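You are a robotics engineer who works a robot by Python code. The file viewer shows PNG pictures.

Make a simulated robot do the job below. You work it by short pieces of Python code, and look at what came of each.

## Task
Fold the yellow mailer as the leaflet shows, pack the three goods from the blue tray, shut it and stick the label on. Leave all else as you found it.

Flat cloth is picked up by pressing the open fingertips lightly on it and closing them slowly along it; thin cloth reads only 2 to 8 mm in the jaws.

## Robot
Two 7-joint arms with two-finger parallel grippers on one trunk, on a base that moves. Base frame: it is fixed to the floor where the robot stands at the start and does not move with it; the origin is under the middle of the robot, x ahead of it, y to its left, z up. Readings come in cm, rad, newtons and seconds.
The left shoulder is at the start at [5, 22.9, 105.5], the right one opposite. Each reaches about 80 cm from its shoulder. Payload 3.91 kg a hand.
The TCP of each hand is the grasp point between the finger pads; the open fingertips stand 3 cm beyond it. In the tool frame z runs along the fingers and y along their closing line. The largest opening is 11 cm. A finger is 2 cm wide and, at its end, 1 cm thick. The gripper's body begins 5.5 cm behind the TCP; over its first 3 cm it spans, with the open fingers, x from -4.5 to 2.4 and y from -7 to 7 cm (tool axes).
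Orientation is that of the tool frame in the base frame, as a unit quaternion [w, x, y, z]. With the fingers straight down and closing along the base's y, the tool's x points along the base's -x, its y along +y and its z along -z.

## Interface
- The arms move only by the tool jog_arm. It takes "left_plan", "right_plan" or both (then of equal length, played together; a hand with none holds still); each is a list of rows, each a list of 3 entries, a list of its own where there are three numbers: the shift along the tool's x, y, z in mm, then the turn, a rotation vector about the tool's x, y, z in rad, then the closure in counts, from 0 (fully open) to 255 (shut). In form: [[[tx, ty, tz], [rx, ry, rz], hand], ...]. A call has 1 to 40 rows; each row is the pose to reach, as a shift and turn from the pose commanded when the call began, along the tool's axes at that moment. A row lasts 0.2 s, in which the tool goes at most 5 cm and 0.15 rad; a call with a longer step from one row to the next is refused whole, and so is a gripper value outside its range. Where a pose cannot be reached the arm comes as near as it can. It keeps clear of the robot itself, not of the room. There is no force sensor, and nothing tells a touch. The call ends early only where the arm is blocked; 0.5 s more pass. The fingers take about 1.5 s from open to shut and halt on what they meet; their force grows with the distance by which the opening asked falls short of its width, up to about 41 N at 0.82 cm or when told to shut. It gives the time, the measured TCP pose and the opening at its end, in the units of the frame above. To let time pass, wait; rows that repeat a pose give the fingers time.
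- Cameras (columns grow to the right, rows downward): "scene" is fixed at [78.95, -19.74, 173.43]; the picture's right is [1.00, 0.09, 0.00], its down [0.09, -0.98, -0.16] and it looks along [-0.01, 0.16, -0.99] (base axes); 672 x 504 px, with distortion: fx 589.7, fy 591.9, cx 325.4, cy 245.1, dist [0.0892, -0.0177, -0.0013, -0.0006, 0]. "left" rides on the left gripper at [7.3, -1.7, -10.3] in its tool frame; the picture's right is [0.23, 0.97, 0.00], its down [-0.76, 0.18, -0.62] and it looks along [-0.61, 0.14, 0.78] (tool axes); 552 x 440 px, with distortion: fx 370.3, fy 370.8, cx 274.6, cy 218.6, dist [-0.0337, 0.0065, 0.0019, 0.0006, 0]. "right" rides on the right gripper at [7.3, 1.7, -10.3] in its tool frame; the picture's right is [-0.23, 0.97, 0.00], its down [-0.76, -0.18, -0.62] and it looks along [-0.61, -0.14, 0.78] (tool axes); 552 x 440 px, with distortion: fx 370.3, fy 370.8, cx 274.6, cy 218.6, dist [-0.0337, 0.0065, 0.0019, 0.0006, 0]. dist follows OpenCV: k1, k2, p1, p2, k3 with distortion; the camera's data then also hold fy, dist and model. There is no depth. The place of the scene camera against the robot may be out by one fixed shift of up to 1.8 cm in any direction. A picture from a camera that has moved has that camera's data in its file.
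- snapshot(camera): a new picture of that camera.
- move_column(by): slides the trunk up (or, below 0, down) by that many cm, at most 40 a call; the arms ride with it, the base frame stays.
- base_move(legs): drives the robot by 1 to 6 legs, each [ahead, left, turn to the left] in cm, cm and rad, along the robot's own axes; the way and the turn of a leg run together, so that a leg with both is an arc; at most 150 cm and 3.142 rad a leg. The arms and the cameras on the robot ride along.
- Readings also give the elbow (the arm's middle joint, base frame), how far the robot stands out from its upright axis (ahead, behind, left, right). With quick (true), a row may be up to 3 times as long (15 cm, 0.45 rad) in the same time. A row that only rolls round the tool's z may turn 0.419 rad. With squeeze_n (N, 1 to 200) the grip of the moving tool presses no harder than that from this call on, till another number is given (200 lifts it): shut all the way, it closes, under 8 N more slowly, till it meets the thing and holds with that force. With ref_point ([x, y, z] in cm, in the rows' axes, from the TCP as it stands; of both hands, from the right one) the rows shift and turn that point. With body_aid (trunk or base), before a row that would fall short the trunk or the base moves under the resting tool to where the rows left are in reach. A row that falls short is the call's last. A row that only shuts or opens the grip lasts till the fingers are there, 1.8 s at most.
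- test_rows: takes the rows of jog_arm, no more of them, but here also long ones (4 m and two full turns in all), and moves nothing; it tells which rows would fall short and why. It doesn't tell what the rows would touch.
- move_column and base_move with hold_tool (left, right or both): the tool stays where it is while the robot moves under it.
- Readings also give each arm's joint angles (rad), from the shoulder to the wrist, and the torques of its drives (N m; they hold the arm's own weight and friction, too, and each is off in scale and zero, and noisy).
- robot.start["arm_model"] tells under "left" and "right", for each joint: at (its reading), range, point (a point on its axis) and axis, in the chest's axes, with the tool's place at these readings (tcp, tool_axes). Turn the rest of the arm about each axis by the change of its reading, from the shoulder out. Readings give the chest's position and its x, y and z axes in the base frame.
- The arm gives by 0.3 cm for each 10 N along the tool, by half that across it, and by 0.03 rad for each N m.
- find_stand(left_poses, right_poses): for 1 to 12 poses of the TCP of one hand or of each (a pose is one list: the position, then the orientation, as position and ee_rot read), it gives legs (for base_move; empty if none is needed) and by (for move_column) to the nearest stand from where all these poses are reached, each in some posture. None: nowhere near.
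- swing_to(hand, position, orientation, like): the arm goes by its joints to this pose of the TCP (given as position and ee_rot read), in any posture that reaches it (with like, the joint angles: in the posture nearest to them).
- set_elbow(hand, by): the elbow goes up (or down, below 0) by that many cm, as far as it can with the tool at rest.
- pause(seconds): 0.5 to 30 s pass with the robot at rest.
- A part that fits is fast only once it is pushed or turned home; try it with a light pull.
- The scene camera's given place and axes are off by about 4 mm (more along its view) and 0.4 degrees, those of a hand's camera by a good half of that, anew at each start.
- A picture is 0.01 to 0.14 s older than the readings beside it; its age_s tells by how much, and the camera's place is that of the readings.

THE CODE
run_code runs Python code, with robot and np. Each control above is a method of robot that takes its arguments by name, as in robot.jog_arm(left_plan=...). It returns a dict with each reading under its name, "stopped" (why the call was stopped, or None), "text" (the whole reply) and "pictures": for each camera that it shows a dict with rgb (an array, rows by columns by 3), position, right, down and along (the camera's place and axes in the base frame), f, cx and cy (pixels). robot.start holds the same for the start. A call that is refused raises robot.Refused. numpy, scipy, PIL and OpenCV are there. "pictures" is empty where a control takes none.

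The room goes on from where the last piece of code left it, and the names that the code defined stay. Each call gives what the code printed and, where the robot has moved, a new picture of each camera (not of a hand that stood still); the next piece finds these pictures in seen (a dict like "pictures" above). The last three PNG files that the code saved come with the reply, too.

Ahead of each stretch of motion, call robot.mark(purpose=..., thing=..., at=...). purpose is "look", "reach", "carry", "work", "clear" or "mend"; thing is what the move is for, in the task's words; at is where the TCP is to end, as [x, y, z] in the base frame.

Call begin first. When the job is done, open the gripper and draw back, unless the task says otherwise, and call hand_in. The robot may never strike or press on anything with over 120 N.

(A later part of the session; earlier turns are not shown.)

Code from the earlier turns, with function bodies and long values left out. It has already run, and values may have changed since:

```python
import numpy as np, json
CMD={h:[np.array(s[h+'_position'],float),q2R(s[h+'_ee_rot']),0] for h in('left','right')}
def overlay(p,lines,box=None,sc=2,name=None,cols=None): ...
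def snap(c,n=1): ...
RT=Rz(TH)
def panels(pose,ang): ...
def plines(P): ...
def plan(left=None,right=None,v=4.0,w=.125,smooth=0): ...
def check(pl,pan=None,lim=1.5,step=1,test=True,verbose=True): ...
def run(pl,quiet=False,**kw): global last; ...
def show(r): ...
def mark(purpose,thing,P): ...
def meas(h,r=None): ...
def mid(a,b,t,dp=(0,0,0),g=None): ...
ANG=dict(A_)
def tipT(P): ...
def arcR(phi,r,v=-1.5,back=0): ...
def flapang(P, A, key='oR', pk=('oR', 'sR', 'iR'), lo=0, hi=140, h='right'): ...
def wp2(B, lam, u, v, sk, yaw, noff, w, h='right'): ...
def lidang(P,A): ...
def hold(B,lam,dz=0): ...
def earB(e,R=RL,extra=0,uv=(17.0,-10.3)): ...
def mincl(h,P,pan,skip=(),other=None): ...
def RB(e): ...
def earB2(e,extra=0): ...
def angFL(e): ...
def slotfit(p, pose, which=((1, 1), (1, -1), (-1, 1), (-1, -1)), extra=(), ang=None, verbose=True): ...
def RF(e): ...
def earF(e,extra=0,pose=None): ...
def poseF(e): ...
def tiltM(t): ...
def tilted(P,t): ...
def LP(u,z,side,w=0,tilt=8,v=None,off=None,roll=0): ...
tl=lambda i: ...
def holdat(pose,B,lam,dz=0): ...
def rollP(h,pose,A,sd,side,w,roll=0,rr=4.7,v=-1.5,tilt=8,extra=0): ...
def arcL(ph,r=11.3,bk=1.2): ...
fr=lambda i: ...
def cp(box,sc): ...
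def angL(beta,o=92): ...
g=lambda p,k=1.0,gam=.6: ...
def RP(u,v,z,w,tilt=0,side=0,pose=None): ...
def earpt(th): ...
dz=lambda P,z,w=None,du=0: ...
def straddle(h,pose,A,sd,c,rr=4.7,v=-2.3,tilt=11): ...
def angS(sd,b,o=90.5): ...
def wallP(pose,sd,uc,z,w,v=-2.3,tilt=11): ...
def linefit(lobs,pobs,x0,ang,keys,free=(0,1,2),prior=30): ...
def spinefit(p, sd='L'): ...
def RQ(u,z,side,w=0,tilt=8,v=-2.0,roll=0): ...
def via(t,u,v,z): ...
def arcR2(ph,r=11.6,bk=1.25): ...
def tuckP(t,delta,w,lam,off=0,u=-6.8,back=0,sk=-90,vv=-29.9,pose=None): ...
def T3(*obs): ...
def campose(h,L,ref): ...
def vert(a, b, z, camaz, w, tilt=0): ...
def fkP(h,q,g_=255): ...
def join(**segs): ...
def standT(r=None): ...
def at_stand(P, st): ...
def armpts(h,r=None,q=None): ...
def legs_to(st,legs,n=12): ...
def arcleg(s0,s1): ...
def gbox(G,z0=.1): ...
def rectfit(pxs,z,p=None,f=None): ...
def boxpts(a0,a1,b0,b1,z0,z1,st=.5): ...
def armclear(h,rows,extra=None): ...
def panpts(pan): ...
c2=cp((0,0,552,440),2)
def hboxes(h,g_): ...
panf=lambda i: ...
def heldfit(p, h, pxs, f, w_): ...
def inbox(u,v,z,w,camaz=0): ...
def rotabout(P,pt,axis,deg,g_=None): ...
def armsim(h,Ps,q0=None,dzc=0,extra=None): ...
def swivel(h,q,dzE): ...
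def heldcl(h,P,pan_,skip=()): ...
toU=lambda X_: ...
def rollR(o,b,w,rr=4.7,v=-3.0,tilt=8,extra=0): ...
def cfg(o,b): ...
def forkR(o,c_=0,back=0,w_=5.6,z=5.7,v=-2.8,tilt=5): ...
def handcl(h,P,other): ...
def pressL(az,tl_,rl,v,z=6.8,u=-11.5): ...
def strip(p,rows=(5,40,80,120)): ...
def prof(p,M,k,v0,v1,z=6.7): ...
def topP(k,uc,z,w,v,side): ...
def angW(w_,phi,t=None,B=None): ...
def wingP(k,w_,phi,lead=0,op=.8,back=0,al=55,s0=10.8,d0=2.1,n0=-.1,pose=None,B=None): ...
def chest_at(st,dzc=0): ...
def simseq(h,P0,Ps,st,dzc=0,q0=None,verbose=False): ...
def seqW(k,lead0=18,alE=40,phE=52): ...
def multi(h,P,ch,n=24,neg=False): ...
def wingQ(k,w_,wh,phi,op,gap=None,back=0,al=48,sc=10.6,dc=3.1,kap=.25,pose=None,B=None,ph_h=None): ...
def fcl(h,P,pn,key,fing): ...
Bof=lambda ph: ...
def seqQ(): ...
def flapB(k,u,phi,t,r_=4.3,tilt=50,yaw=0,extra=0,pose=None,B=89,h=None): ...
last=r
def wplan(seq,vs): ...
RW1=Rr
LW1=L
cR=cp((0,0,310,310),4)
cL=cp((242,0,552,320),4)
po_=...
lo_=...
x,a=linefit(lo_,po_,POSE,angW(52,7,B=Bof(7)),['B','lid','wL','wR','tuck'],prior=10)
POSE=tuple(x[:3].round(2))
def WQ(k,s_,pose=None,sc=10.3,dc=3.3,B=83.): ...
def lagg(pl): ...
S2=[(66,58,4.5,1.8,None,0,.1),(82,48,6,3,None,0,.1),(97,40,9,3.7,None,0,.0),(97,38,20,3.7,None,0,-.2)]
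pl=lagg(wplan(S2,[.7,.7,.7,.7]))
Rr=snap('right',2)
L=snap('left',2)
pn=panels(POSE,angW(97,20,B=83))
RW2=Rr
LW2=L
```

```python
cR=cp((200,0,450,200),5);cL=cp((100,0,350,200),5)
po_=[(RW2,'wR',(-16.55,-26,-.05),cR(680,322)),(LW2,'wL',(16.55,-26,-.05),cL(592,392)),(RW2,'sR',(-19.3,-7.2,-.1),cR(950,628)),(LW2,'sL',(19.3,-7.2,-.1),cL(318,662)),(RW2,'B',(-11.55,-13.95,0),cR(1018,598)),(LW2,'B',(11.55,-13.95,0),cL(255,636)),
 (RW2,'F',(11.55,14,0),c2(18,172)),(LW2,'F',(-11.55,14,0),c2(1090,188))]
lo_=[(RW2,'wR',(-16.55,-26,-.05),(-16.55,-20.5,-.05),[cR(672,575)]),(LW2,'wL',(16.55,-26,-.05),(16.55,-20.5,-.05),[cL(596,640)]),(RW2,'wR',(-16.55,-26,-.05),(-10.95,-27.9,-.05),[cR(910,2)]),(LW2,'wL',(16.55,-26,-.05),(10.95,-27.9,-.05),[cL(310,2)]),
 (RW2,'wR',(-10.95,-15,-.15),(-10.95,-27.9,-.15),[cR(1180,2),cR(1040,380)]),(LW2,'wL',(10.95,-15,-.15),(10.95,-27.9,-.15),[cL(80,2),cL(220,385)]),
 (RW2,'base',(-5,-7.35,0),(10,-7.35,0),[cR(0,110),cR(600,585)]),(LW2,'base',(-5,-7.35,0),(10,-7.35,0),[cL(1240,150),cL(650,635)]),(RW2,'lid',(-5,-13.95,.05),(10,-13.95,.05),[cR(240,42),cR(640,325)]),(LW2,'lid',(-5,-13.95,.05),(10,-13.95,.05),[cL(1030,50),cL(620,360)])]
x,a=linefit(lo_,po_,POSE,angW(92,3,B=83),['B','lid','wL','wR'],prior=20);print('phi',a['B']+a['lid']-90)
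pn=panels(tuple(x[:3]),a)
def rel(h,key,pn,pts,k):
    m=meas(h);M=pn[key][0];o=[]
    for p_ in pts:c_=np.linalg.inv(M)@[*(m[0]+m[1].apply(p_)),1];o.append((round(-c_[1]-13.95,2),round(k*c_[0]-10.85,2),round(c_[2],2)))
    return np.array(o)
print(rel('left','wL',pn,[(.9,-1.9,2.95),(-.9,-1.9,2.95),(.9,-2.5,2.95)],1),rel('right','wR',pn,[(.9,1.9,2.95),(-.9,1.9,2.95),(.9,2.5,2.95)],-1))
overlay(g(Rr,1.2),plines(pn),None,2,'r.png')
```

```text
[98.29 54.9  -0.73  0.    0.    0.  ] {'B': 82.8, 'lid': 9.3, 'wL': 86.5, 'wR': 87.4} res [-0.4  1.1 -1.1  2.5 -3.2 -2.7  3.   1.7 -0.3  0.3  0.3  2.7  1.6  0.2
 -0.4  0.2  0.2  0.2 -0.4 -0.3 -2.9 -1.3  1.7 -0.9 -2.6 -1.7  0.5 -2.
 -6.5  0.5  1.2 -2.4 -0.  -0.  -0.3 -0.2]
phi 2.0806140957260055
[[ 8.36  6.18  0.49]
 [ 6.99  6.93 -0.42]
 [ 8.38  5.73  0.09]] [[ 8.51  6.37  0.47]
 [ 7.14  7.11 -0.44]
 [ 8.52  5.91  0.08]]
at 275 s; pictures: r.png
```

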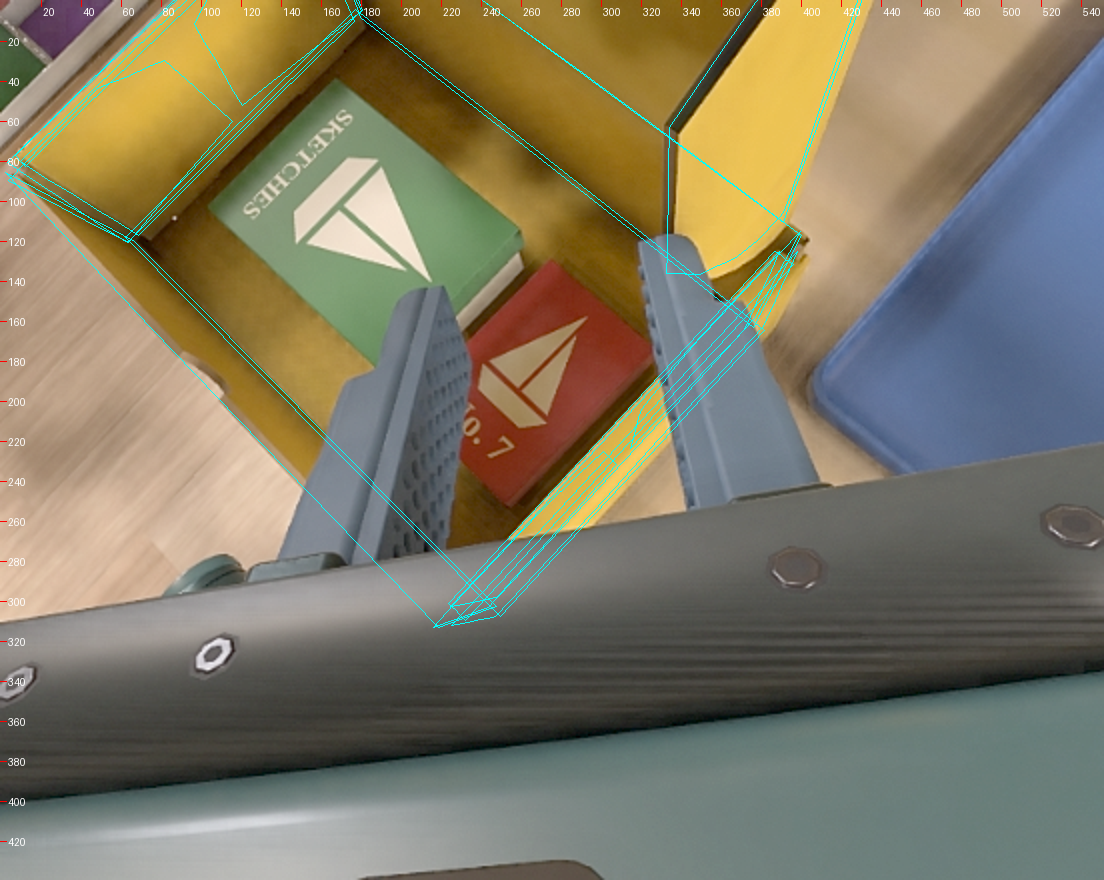

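```python
POSE=tuple(x[:3].round(2))
def WP(k,w_,ph,op,back=0,al=30,s0=8.4,d0=3.7,B=83.,dzz=0,lead=0,pose=None):
    P=wingP(k,w_,ph,lead,op,back,al,s0,d0,-.05,pose=pose,B=B);return (P[0]+[0,0,dzz],P[1],P[2])
for al,s0,d0 in((30,8.4,3.7),(25,8,3.9),(22,7.6,4.0)):
    print(al,s0,d0)
    seq=[(43,-2,3.5,5.2),(43,-2,3.5,0),(43,-2,.2,0),(70,4,.2,0),(94,10,.2,0),(94,30,.2,0),(92,45,.2,0),(92,52,.2,0),(90,52,2,3)]
    o=''
    for w_,ph,op,bk in seq:
        P=WP(-1,w_,ph,op,bk,al,s0,d0);o+=' %s'%(mincl('right',P,panels(POSE,angW(w_,ph,B=83)),skip=('wR',)),)
    print(o)
    for h,k in(('left',1),('right',-1)):
        Ps=[WP(k,w_,ph,op,bk,al,s0,d0) for w_,ph,op,bk in seq];s1,q1=simseq(h,tuple(CMD[h]),Ps[:7],standT());s2,q2=simseq(h,Ps[6],Ps[7:8],standT(),0,q1);s3,q3=simseq(h,Ps[7],Ps[8:],standT(),0,q2)
        print(h,s1[:40],'|',s2[:22],q2.round(2),'|',s3[:22])
```

```text
30 8.4 3.7
 (4.9, 'f-/tuck') (3.3, 'f-/lid') (2.7, 'f+/lid') (2.3, 'body/tuck') (1.0, 'body/tuck') (1.0, 'body/tuck') (1.2, 'body/tuck') (1.1, 'f+/oR') (1.6, 'f+/oR')
left err 0.000 margin 0.04 jump 0.16 q6 0.91  | err 0.001 margin 0.03  [ 2.22  0.19 -2.52  2.34 -2.83  1.59  2.59] | err 0.001 margin 0.04 
right err 0.000 margin 0.15 jump 0.17 q6 0.77  | err 0.000 margin 0.08  [ 2.2   0.17 -2.48  2.33 -2.78  1.62  2.58] | err 0.001 margin 0.08 
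25 8 3.9
 (4.7, 'f-b/tuck') (3.3, 'body/tuck') (2.9, 'f-/lid') (1.9, 'body/tuck') (0.6, 'body/tuck') (0.6, 'body/tuck') (0.8, 'body/tuck') (0.8, 'f+/iR') (1.5, 'f+/oR')
left err 0.000 margin 0.16 jump 0.16 q6 0.93  | err 0.001 margin 0.03  [ 2.11  0.39 -2.35  2.34 -2.83  1.55  2.34] | err 0.001 margin 0.03 
right err 0.000 margin 0.15 jump 0.18 q6 0.76  | err 0.000 margin 0.10  [ 2.25  0.19 -2.47  2.33 -2.71  1.5   2.56] | err 0.001 margin 0.08 
22 7.6 4.0
 (4.5, 'f-b/tuck') (3.1, 'body/tuck') (3.0, 'f-/lid') (1.7, 'body/tuck') (0.3, 'body/tuck') (0.3, 'body/tuck') (0.5, 'body/tuck') (0.5, 'f+/iR') (1.3, 'f+/oR')
left err 0.000 margin 0.20 jump 0.16 q6 0.92  | err 0.001 margin 0.03  [ 2.    0.5  -2.21  2.33 -2.83  1.54  2.17] | err 0.001 margin 0.04 
right err 0.000 margin 0.15 jump 0.18 q6 0.75  | err 0.000 margin 0.11  [ 2.27  0.21 -2.46  2.32 -2.67  1.43  2.53] | err 0.001 margin 0.09
at 275 s; pictures: none, as the robot has not moved
```

```python
PRE={h:WP(k,44,-2,3.8,5.0) for h,k in(('left',1),('right',-1))};print([tipT(P) for P in PRE.values()])
via1={h:mid((CMD[h][0]+RT.apply([k*3.2,-.2,.3]),CMD[h][1],CMD[h][2]),(CMD[h][0]+RT.apply([k*3.2,-.2,.3]),PRE[h][1],CMD[h][2]),.3) for h,k in(('left',1),('right',-1))}
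pl=plan(left=[(*via1['left'],1.2),(*PRE['left'],2)],right=[(*via1['right'],1.2),(*PRE['right'],2)],smooth=1)
for w_,ph in((40,-4),(50,1)):print([mincl('right',P,panels(POSE,angW(w_,ph,B=83))) for P in pl['right']])
mark('mend','lid wings, to be pinched after the fingertips slid',PRE['right'])
r=run(pl)
Rr=snap('right',2);L=snap('left',2);pn=panels(POSE,angW(44,-2,B=83));overlay(g(Rr,1.3),plines(pn),None,2,'r.png');overlay(g(L,1.3),plines(pn),None,2,'l.png')
```

```text
[array([113.5,  50.4,  19.2]), array([83. , 50.8, 19.2])]
[(3.7, 'f+/wR'), (3.0, 'f+/wR'), (2.2, 'f+/wR'), (1.3, 'f+/wR'), (0.5, 'f+/wR'), (0.3, 'f+/wR'), (1.6, 'f+/wR')]
[(2.1, 'f+b/wR'), (1.5, 'f+/wR'), (0.7, 'f+/wR'), (0.3, 'f+/wR'), (0.8, 'f+/wR'), (1.9, 'f+/wR'), (1.2, 'f-/wR')]
t 276.7 stopped None chest [129.63, 89.9, 105.63]
left tipT [113.31  50.32  19.07] errT [-0.17 -0.13 -0.16] 0.005 w 3.71 q [ 2.02  0.74 -1.62  1.49 -1.22  1.35 -0.03] tau [9.72, -1.59, 8.12, -2.12, -0.07, -0.34, 0.02]
right tipT [82.89 50.78 19.06] errT [-0.11 -0.06 -0.17] 0.003 w 3.73 q [ 2.22  0.72 -1.92  1.52 -1.06  1.2  -0.04] tau [14.2, -4.34, 5.22, -2.11, -0.03, -0.44, 0.05]
at 277 s; pictures: scene, right, left, r.png, l.png
```

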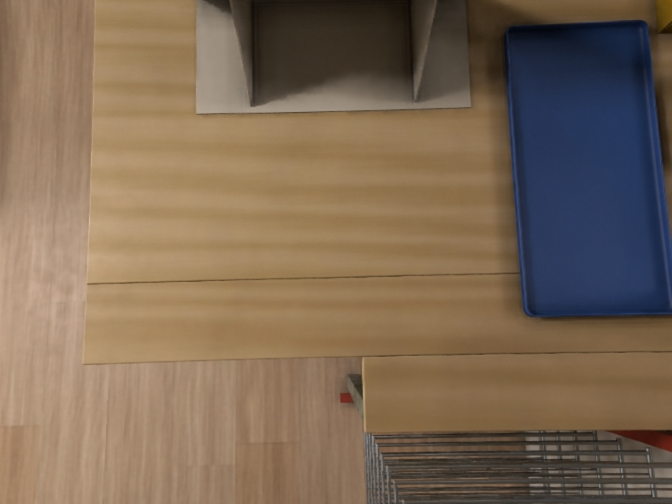

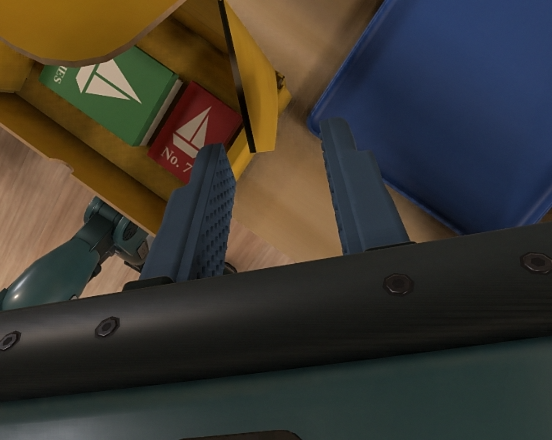

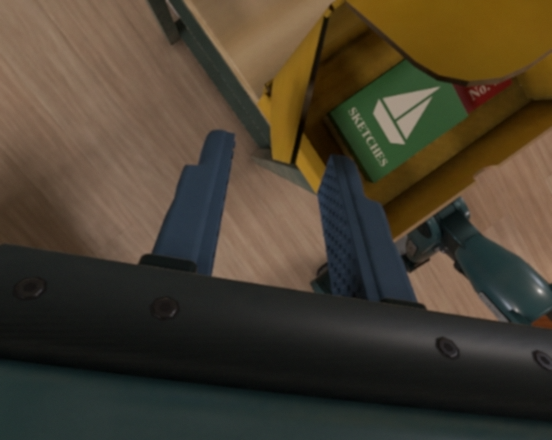

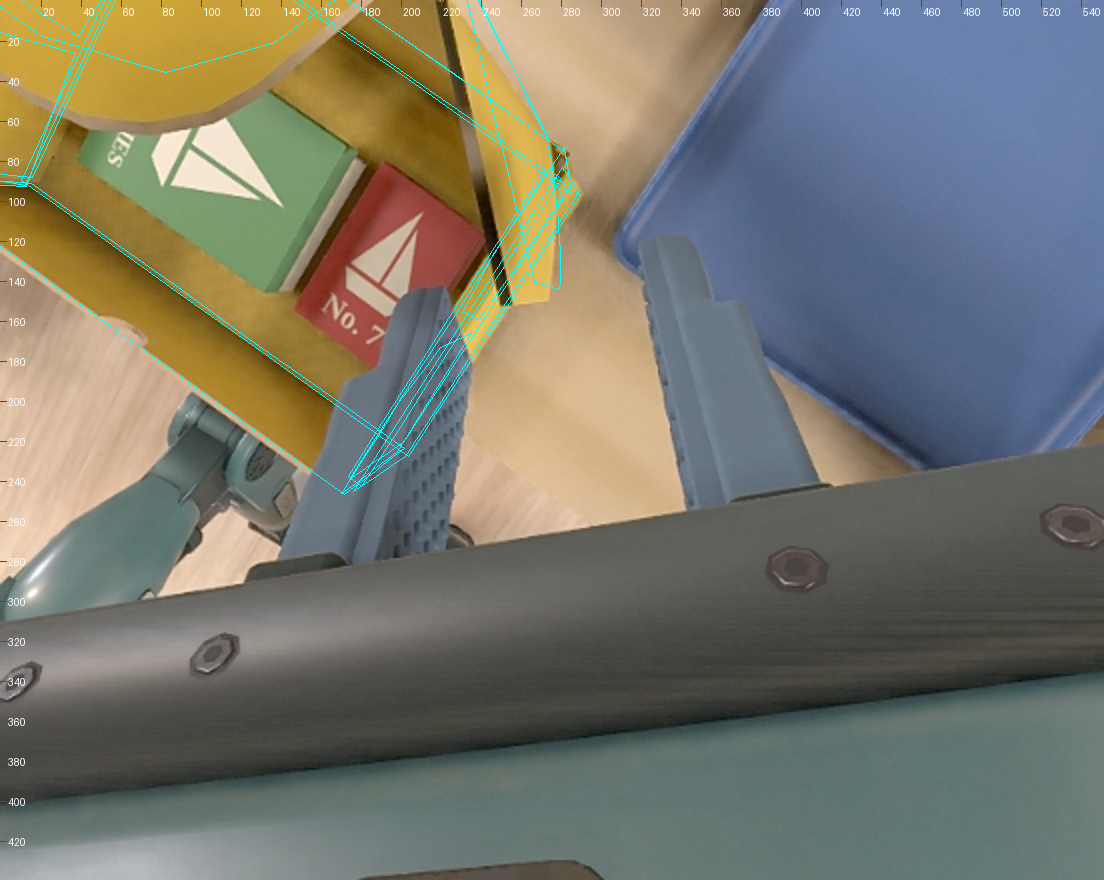

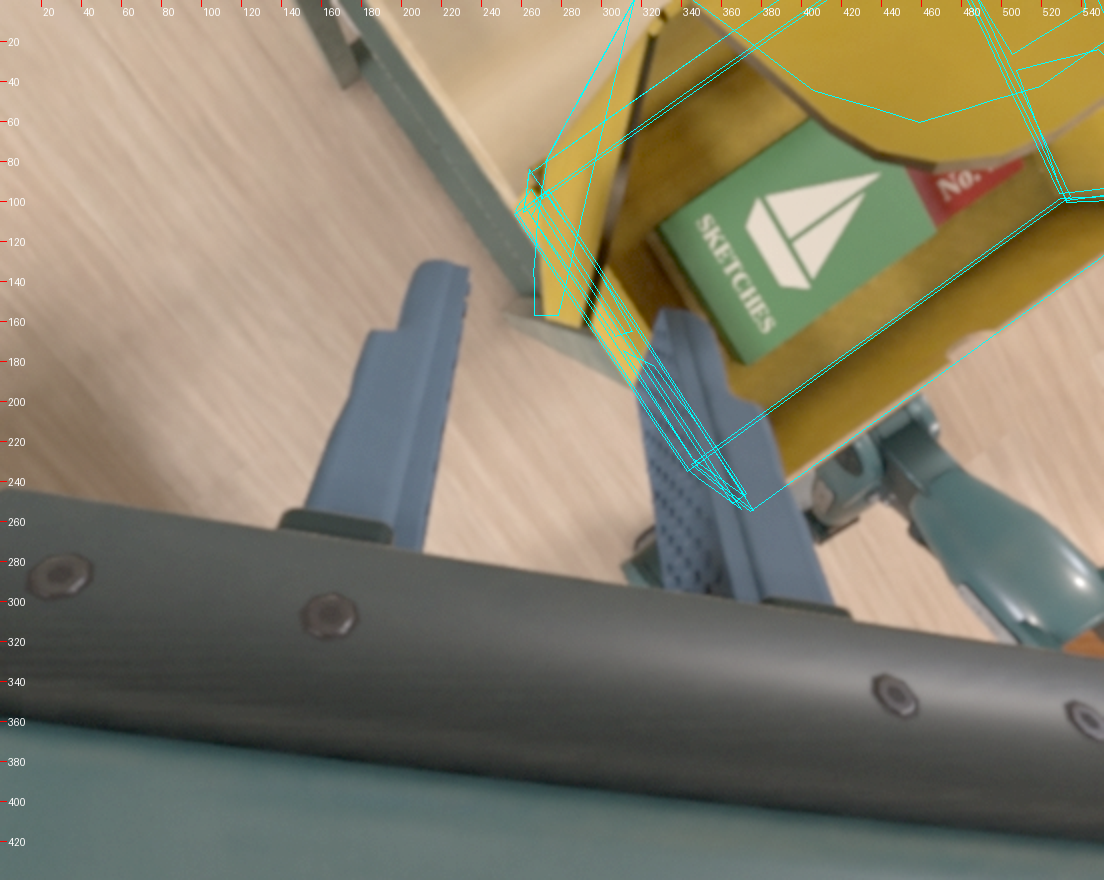

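```python
RW3=Rr;LW3=L
po_=[(RW3,'wR',(-16.55,-26,-.05),c2(507,305)),(LW3,'wL',(16.55,-26,-.05),c2(585,327)),(RW3,'wR',(-16.55,-20.5,-.15),c2(548,300)),(LW3,'wL',(16.55,-20.5,-.15),c2(546,316)),(LW3,'wL',(10.95,-27.9,-.05),c2(654,36)),
 (RW3,'B',(-11.55,-13.95,0),c2(568,152)),(LW3,'B',(11.55,-13.95,0),c2(530,170)),(LW3,'base',(-11.3,7.35,0),c2(1066,198)),(RW3,'base',(11.3,7.35,0),c2(30,183))]
lo_=[(RW3,'wR',(-16.55,-26,-.05),(-10.95,-27.9,-.05),[c2(442,2)]),(RW3,'F',(-5,14,0),(10,14,0),[c2(0,248),c2(300,463)]),(LW3,'F',(-5,14,0),(10,14,0),[c2(1100,258),c2(795,478)]),(RW3,'wR',(-10.95,-15,-.15),(-10.95,-27.9,-.15),[c2(458,2)])]
x,a=linefit(lo_,po_,POSE,angW(45,1.5,B=83),['lid','wL','wR'],prior=20);ph1=a['B']+a['lid']-90;print('phi',ph1)
POSE=tuple(x[:3].round(2));w1={1:a['wL'],-1:a['wR']}
def wp2(seq,vs,w=.11):
    return plan(**{h:[(*WP(k,(w1[k] if s_[0] is None else s_[0]),*s_[1:4],dzz=s_[4] if len(s_)>4 else 0),v_) for s_,v_ in zip(seq,vs)] for h,k in(('left',1),('right',-1))},w=w)
pl=wp2([(None,ph1,3.2,2.5),(None,ph1,2.6,0)],[1.8,1.8]);pn=panels(POSE,a)
print([(mincl('left',P,pn),mincl('right',Q,pn)) for P,Q in zip(pl['left'],pl['right'])])
full=wp2([(None,ph1,2.6,0),(70,5,0,0),(94,11,0,0,-.1),(94,30,0,0,-.15),(92,49,0,0,-.15)],[2,1,1,1,1]);print(len(full['left']));check(full,None,verbose=False)
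```

```text
[98.19 54.82 -0.76  0.    0.    0.  ] {'lid': 7.8, 'wL': 46.9, 'wR': 48.7} res [ 2.5  1.   1.   0.6  0.4 -0.8  0.1  1.4 -0.1  3.1  0.   0.3 -0.3  2.4
 -1.  -1.5  0.4 -0.  -0.1  0.3 -2.6  1.   2.3  1.9 -0.   0.1  0.2]
phi 0.8492229598099783
[((1.4, 'f+/wL'), (1.4, 'f-/wR')), ((1.5, 'f+/wL'), (1.5, 'f-/wR')), ((1.3, 'f+/wL'), (1.3, 'f-/wR'))]
19
left rows 19 min joint margin 0.03 end q [ 2.15  0.34 -2.39  2.34 -2.83  1.57  2.4 ]
right rows 19 min joint margin 0.12 end q [ 2.22  0.23 -2.44  2.34 -2.74  1.56  2.52]
every row is in reach
at 277 s; pictures: scene
```

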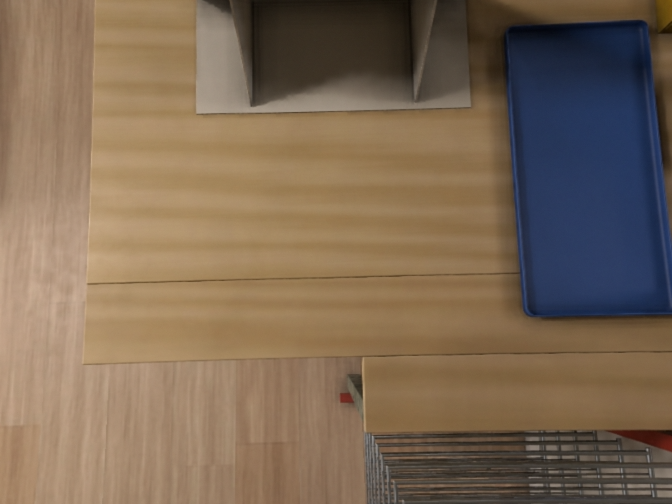

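```python
show(last)
L0=snap('left');R0=snap('right')
pn=panels(POSE,{**angW(47,ph1),'wL':w1[1],'wR':w1[-1]})
a_=overlay(g(L0),plines(pn),sc=2);b_=overlay(g(R0),plines(pn),sc=2)
a_.save('a.png');b_.save('b.png')
```

```text
t 276.7 stopped None chest [129.63, 89.9, 105.63]
left tipT [113.31  50.32  19.07] errT [-0.17 -0.13 -0.16] 0.005 w 3.71 q [ 2.02  0.74 -1.62  1.49 -1.22  1.35 -0.03] tau [9.72, -1.59, 8.12, -2.12, -0.07, -0.34, 0.02]
right tipT [82.89 50.78 19.06] errT [-0.11 -0.06 -0.17] 0.003 w 3.73 q [ 2.22  0.72 -1.92  1.52 -1.06  1.2  -0.04] tau [14.2, -4.34, 5.22, -2.11, -0.03, -0.44, 0.05]
at 277 s; pictures: a.png, b.png
```

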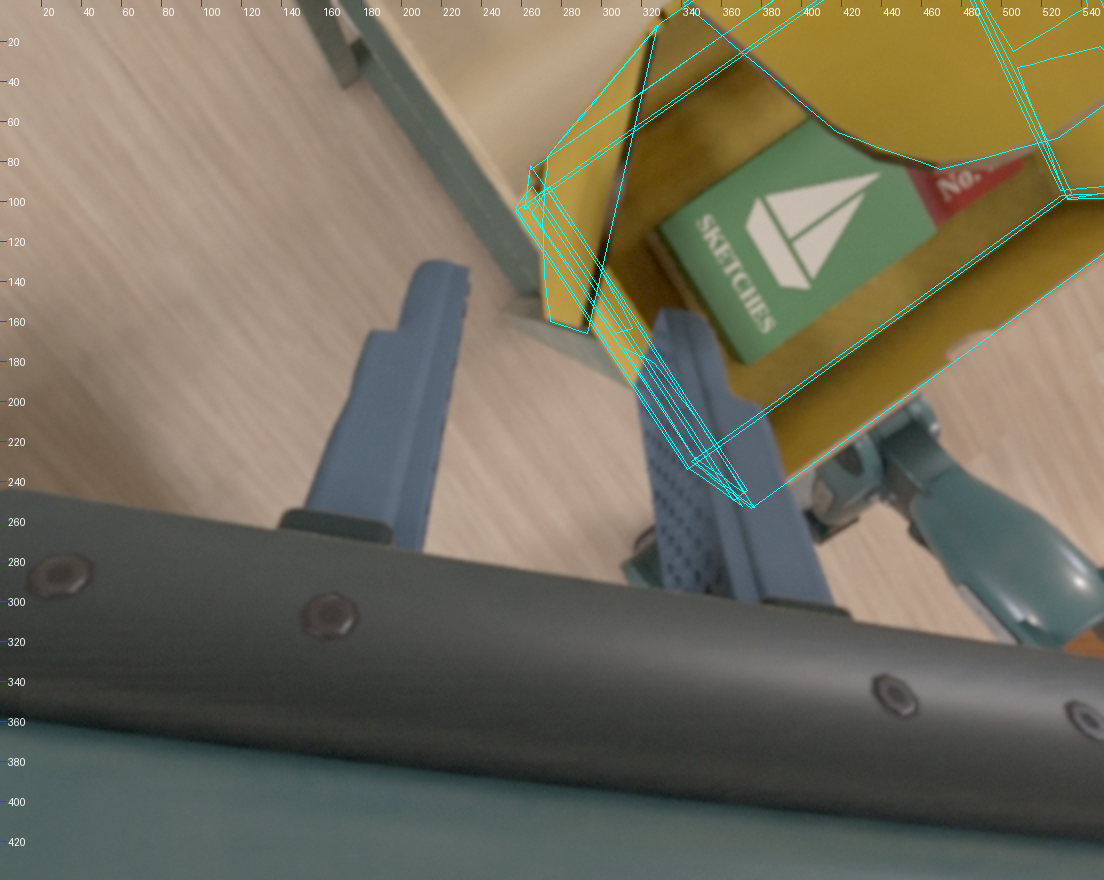

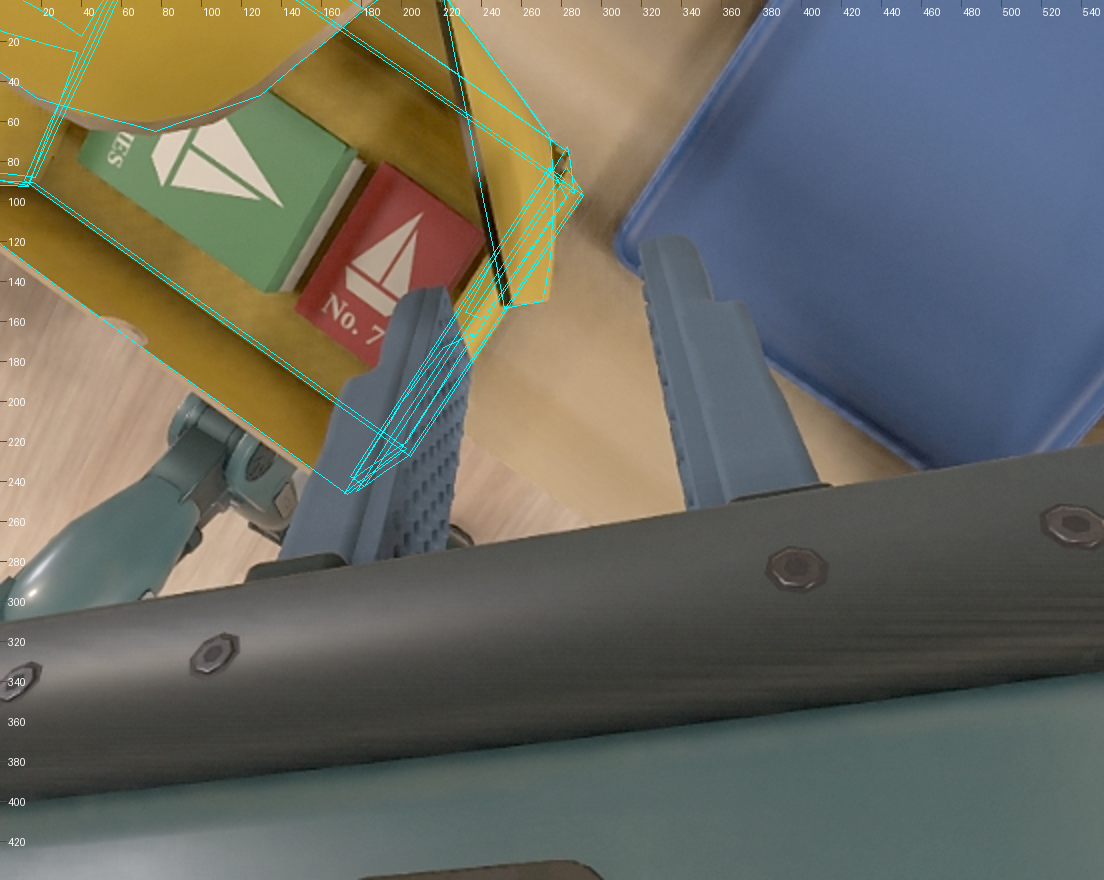

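```python
pl=wp2([(None,ph1,3.2,2.5),(None,ph1,2.6,0)],[1.8,1.8])
print({h:[tipT(P) for P in pl[h]] for h in pl})
mark('reach','the side wings of the lid',pl['left'][-1])
r=run(pl)
L1=snap('left');R1=snap('right')
overlay(g(L1),plines(pn),sc=2,name='a.png');overlay(g(R1),plines(pn),sc=2,name='b.png')
```

```text
{'left': [array([112.7,  50.3,  17.7]), array([112. ,  50. ,  16.2]), array([111.4,  49.3,  14.7])], 'right': [array([83.7, 50.8, 17.7]), array([84.3, 50.4, 16.2]), array([84.9, 49.8, 14.7])]}
t 277.7 stopped None chest [129.63, 89.92, 105.63]
left tipT [111.29  49.38  14.57] errT [-0.14  0.04 -0.14] 0.002 w 2.61 q [ 1.96  0.74 -1.67  1.6  -1.35  1.2   0.11] tau [9.63, -0.67, 8.49, -1.83, 0.01, -0.31, -0.1]
right tipT [84.89 49.66 14.45] errT [-0.02 -0.1  -0.26] 0.004 w 2.62 q [ 2.18  0.7  -1.98  1.64 -1.21  1.03  0.16] tau [14.38, -2.94, 5.94, -1.84, -0.06, -0.49, 0.0]
at 278 s; pictures: scene, right, left, a.png, b.png
```

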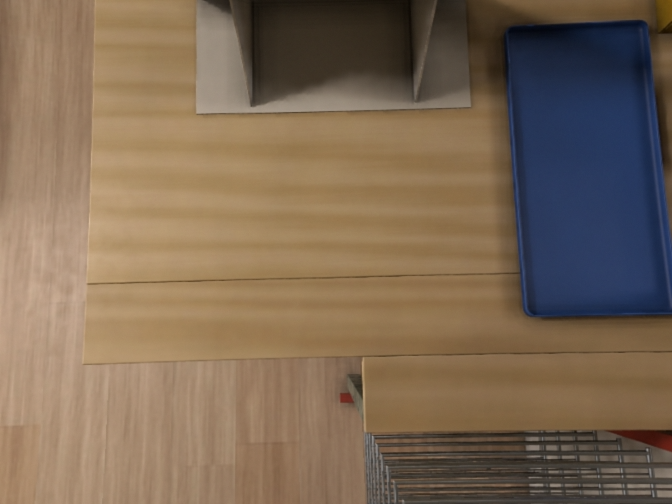

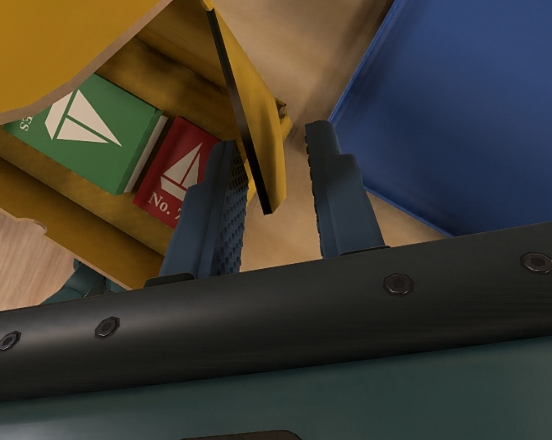

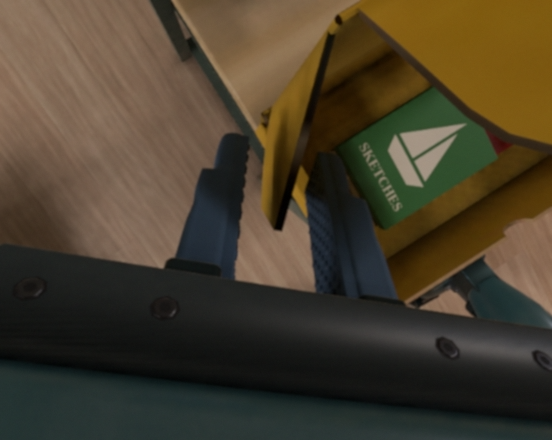

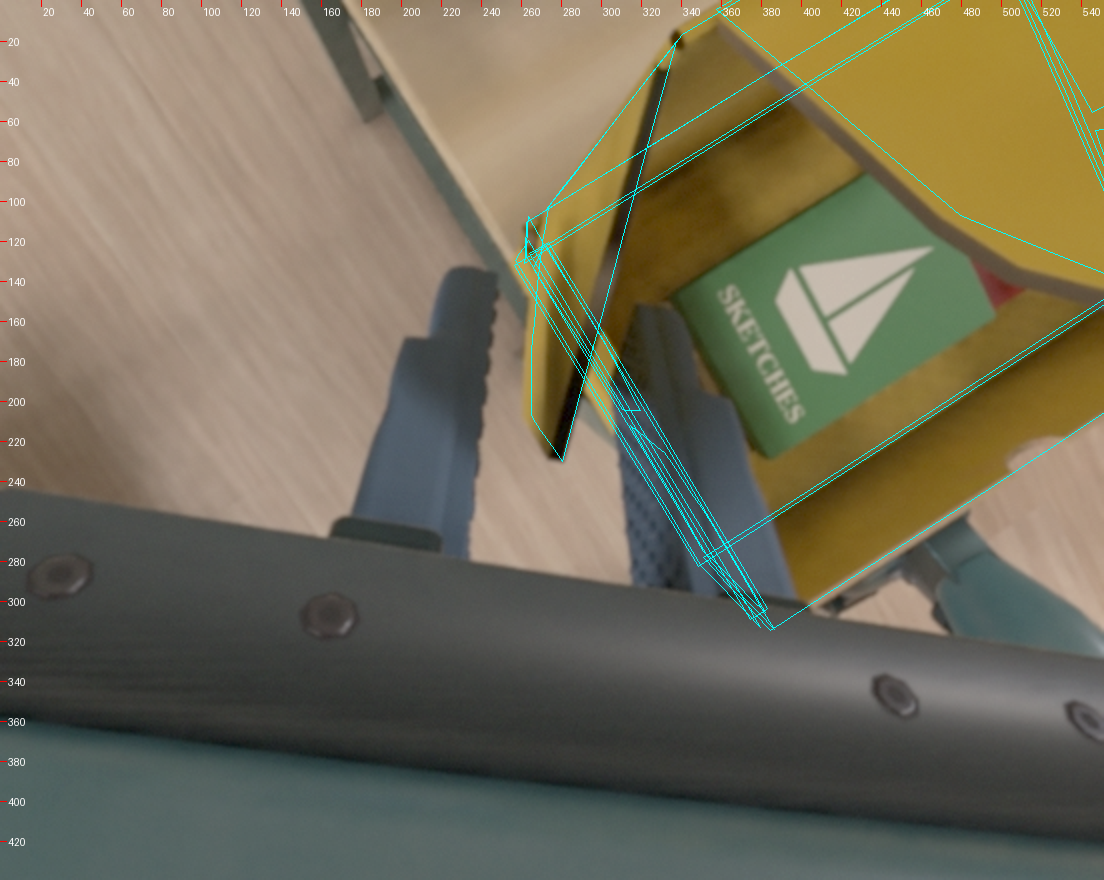

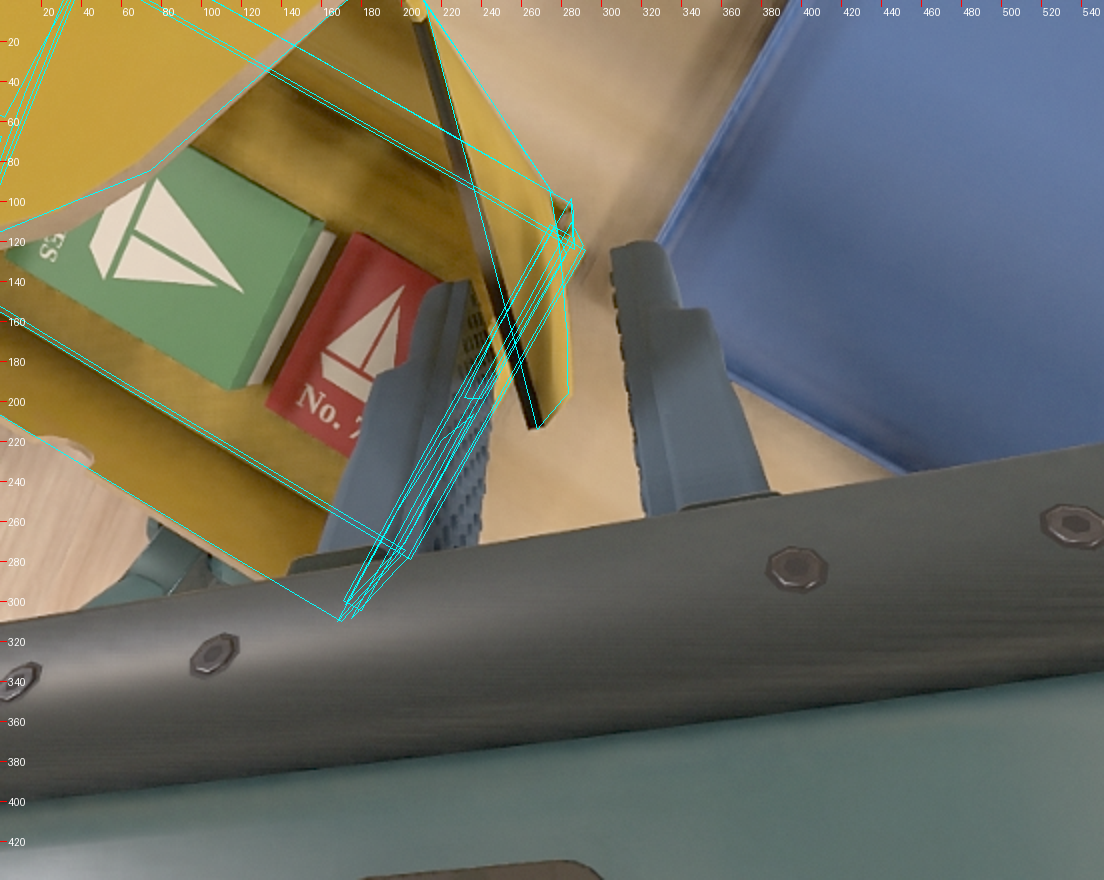

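```python
mark('work','the side wings of the lid',WP(1,94,18,0))
r=run({h:[(CMD[h][0],CMD[h][1],255)] for h in('left','right')},squeeze_n=12)
r0_=r
if max(r['left_width'],r['right_width'])<.5:
    pl=wp2([(70,5,0,0),(94,11,0,0,-.1),(94,17,0,0,-.12)],[1,1,1])
    print(len(pl['left']))
    r=run(pl)
L2=snap('left');R2=snap('right')
pn=panels(POSE,angW(94,17))
overlay(g(L2),plines(pn),sc=2,name='a.png');overlay(g(R2),plines(pn),sc=2,name='b.png')
```

```text
t 279.9 stopped None chest [129.64, 89.89, 105.63]
left tipT [111.3   49.36  14.55] errT [-0.11  0.02 -0.16] 0.006 w 0.26 q [ 1.95  0.74 -1.66  1.6  -1.34  1.19  0.1 ] tau [9.15, 1.09, 7.95, -2.45, -0.39, -0.08, -0.01]
right tipT [84.94 49.66 14.6 ] errT [ 0.02 -0.1  -0.11] 0.005 w 0.23 q [ 2.18  0.7  -1.97  1.64 -1.2   1.02  0.15] tau [13.99, -1.77, 4.78, -2.69, -0.53, -0.16, 0.09]
9
t 282.1 stopped None chest [129.63, 89.9, 105.62]
left tipT [108.68  52.33  13.14] errT [ 0.03 -0.11 -0.07] 0.013 w 0.28 q [ 2.11  0.58 -1.88  2.03 -2.01  1.3   1.6 ] tau [8.16, 0.16, 6.64, -2.69, 0.0, 0.09, -0.07]
right tipT [87.67 52.87 13.02] errT [-0.01  0.15 -0.19] 0.012 w 0.23 q [ 2.41  0.43 -2.22  2.03 -1.88  1.04  1.76] tau [10.87, -1.13, 3.56, -2.43, -0.17, 0.17, 0.01]
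at 282 s; pictures: scene, right, left, a.png, b.png
```

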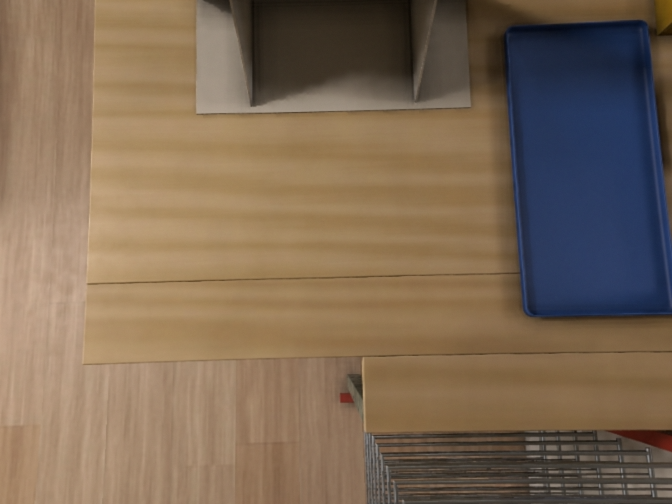

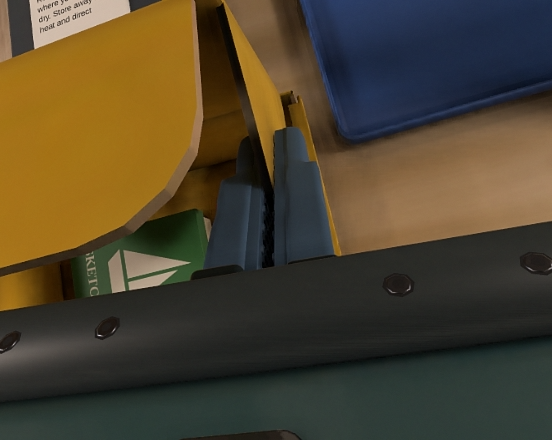

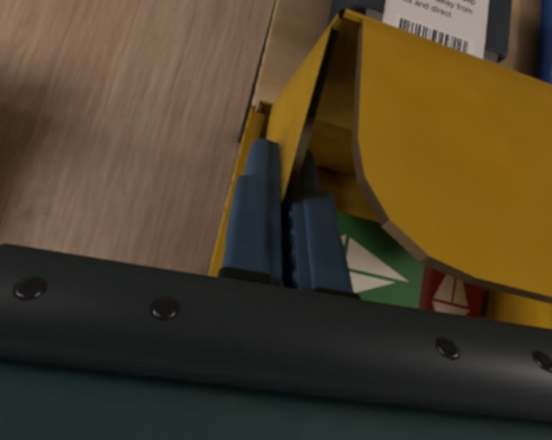

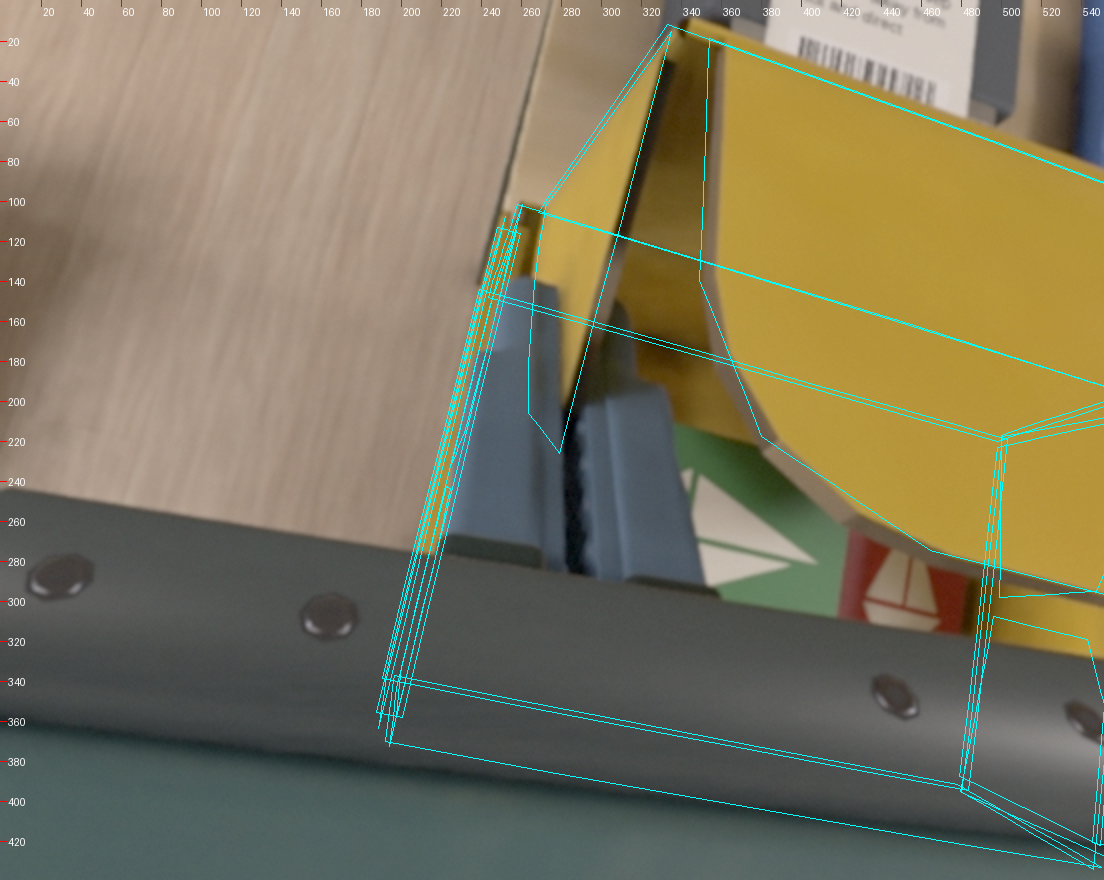

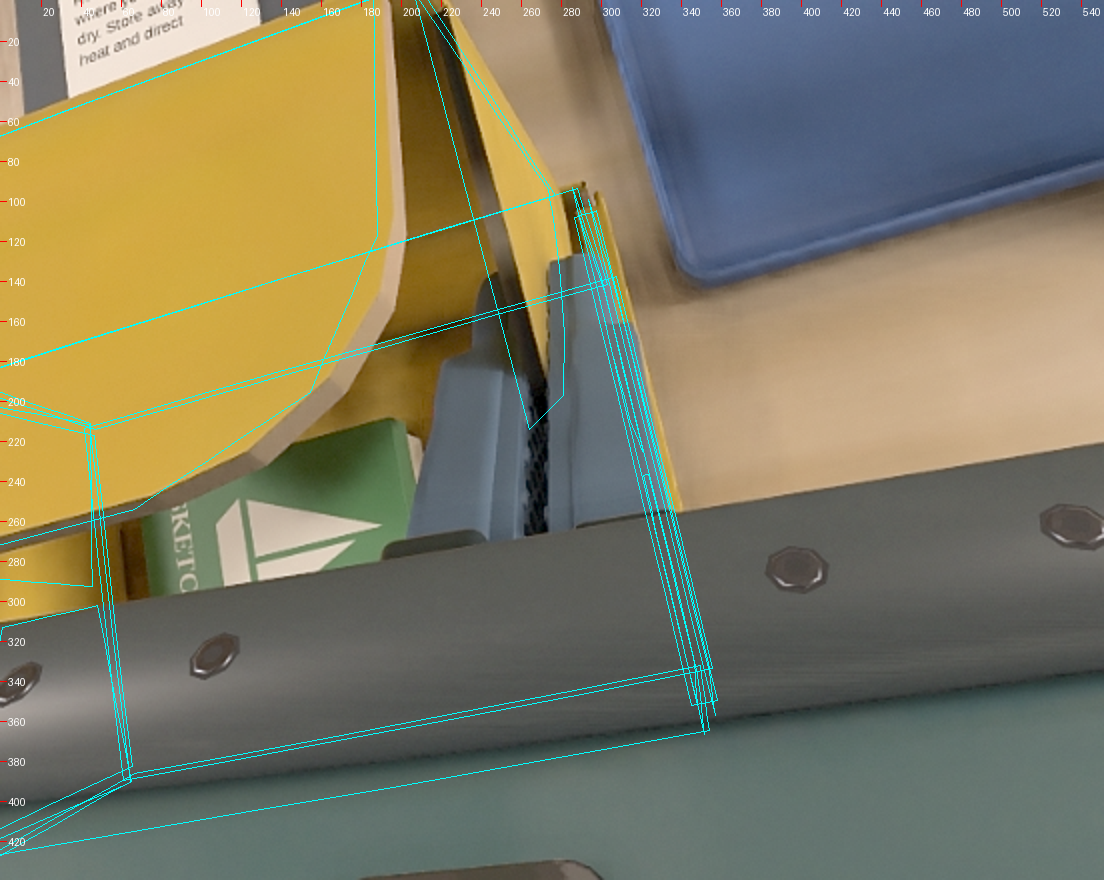

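```python
pl=wp2([(94,30,0,0,-.15),(93.5,38,0,0,-.15)],[1,1])
mark('work','the lid with its wings',pl['left'][-1])
r=run(pl)
L3=snap('left');R3=snap('right')
pn=panels(POSE,angW(93.5,38))
overlay(g(L3),plines(pn),sc=2,name='a.png');overlay(g(R3),plines(pn),sc=2,name='b.png')
```

```text
t 283.5 stopped None chest [129.64, 89.92, 105.55]
left tipT [108.62  54.5   10.44] errT [-0.07 -0.05 -0.13] 0.008 w 0.28 q [ 2.02  0.56 -2.04  2.3  -2.62  1.47  2.01] tau [7.08, -0.17, 6.01, -1.4, -0.38, 0.23, 0.06]
right tipT [87.52 54.8  10.57] errT [-0.16 -0.03  0.  ] 0.007 w 0.23 q [ 2.26  0.4  -2.28  2.3  -2.52  1.36  2.26] tau [10.42, -0.62, 2.47, -1.41, -0.14, 0.63, 0.15]
at 283 s; pictures: scene, right, left, a.png, b.png
```

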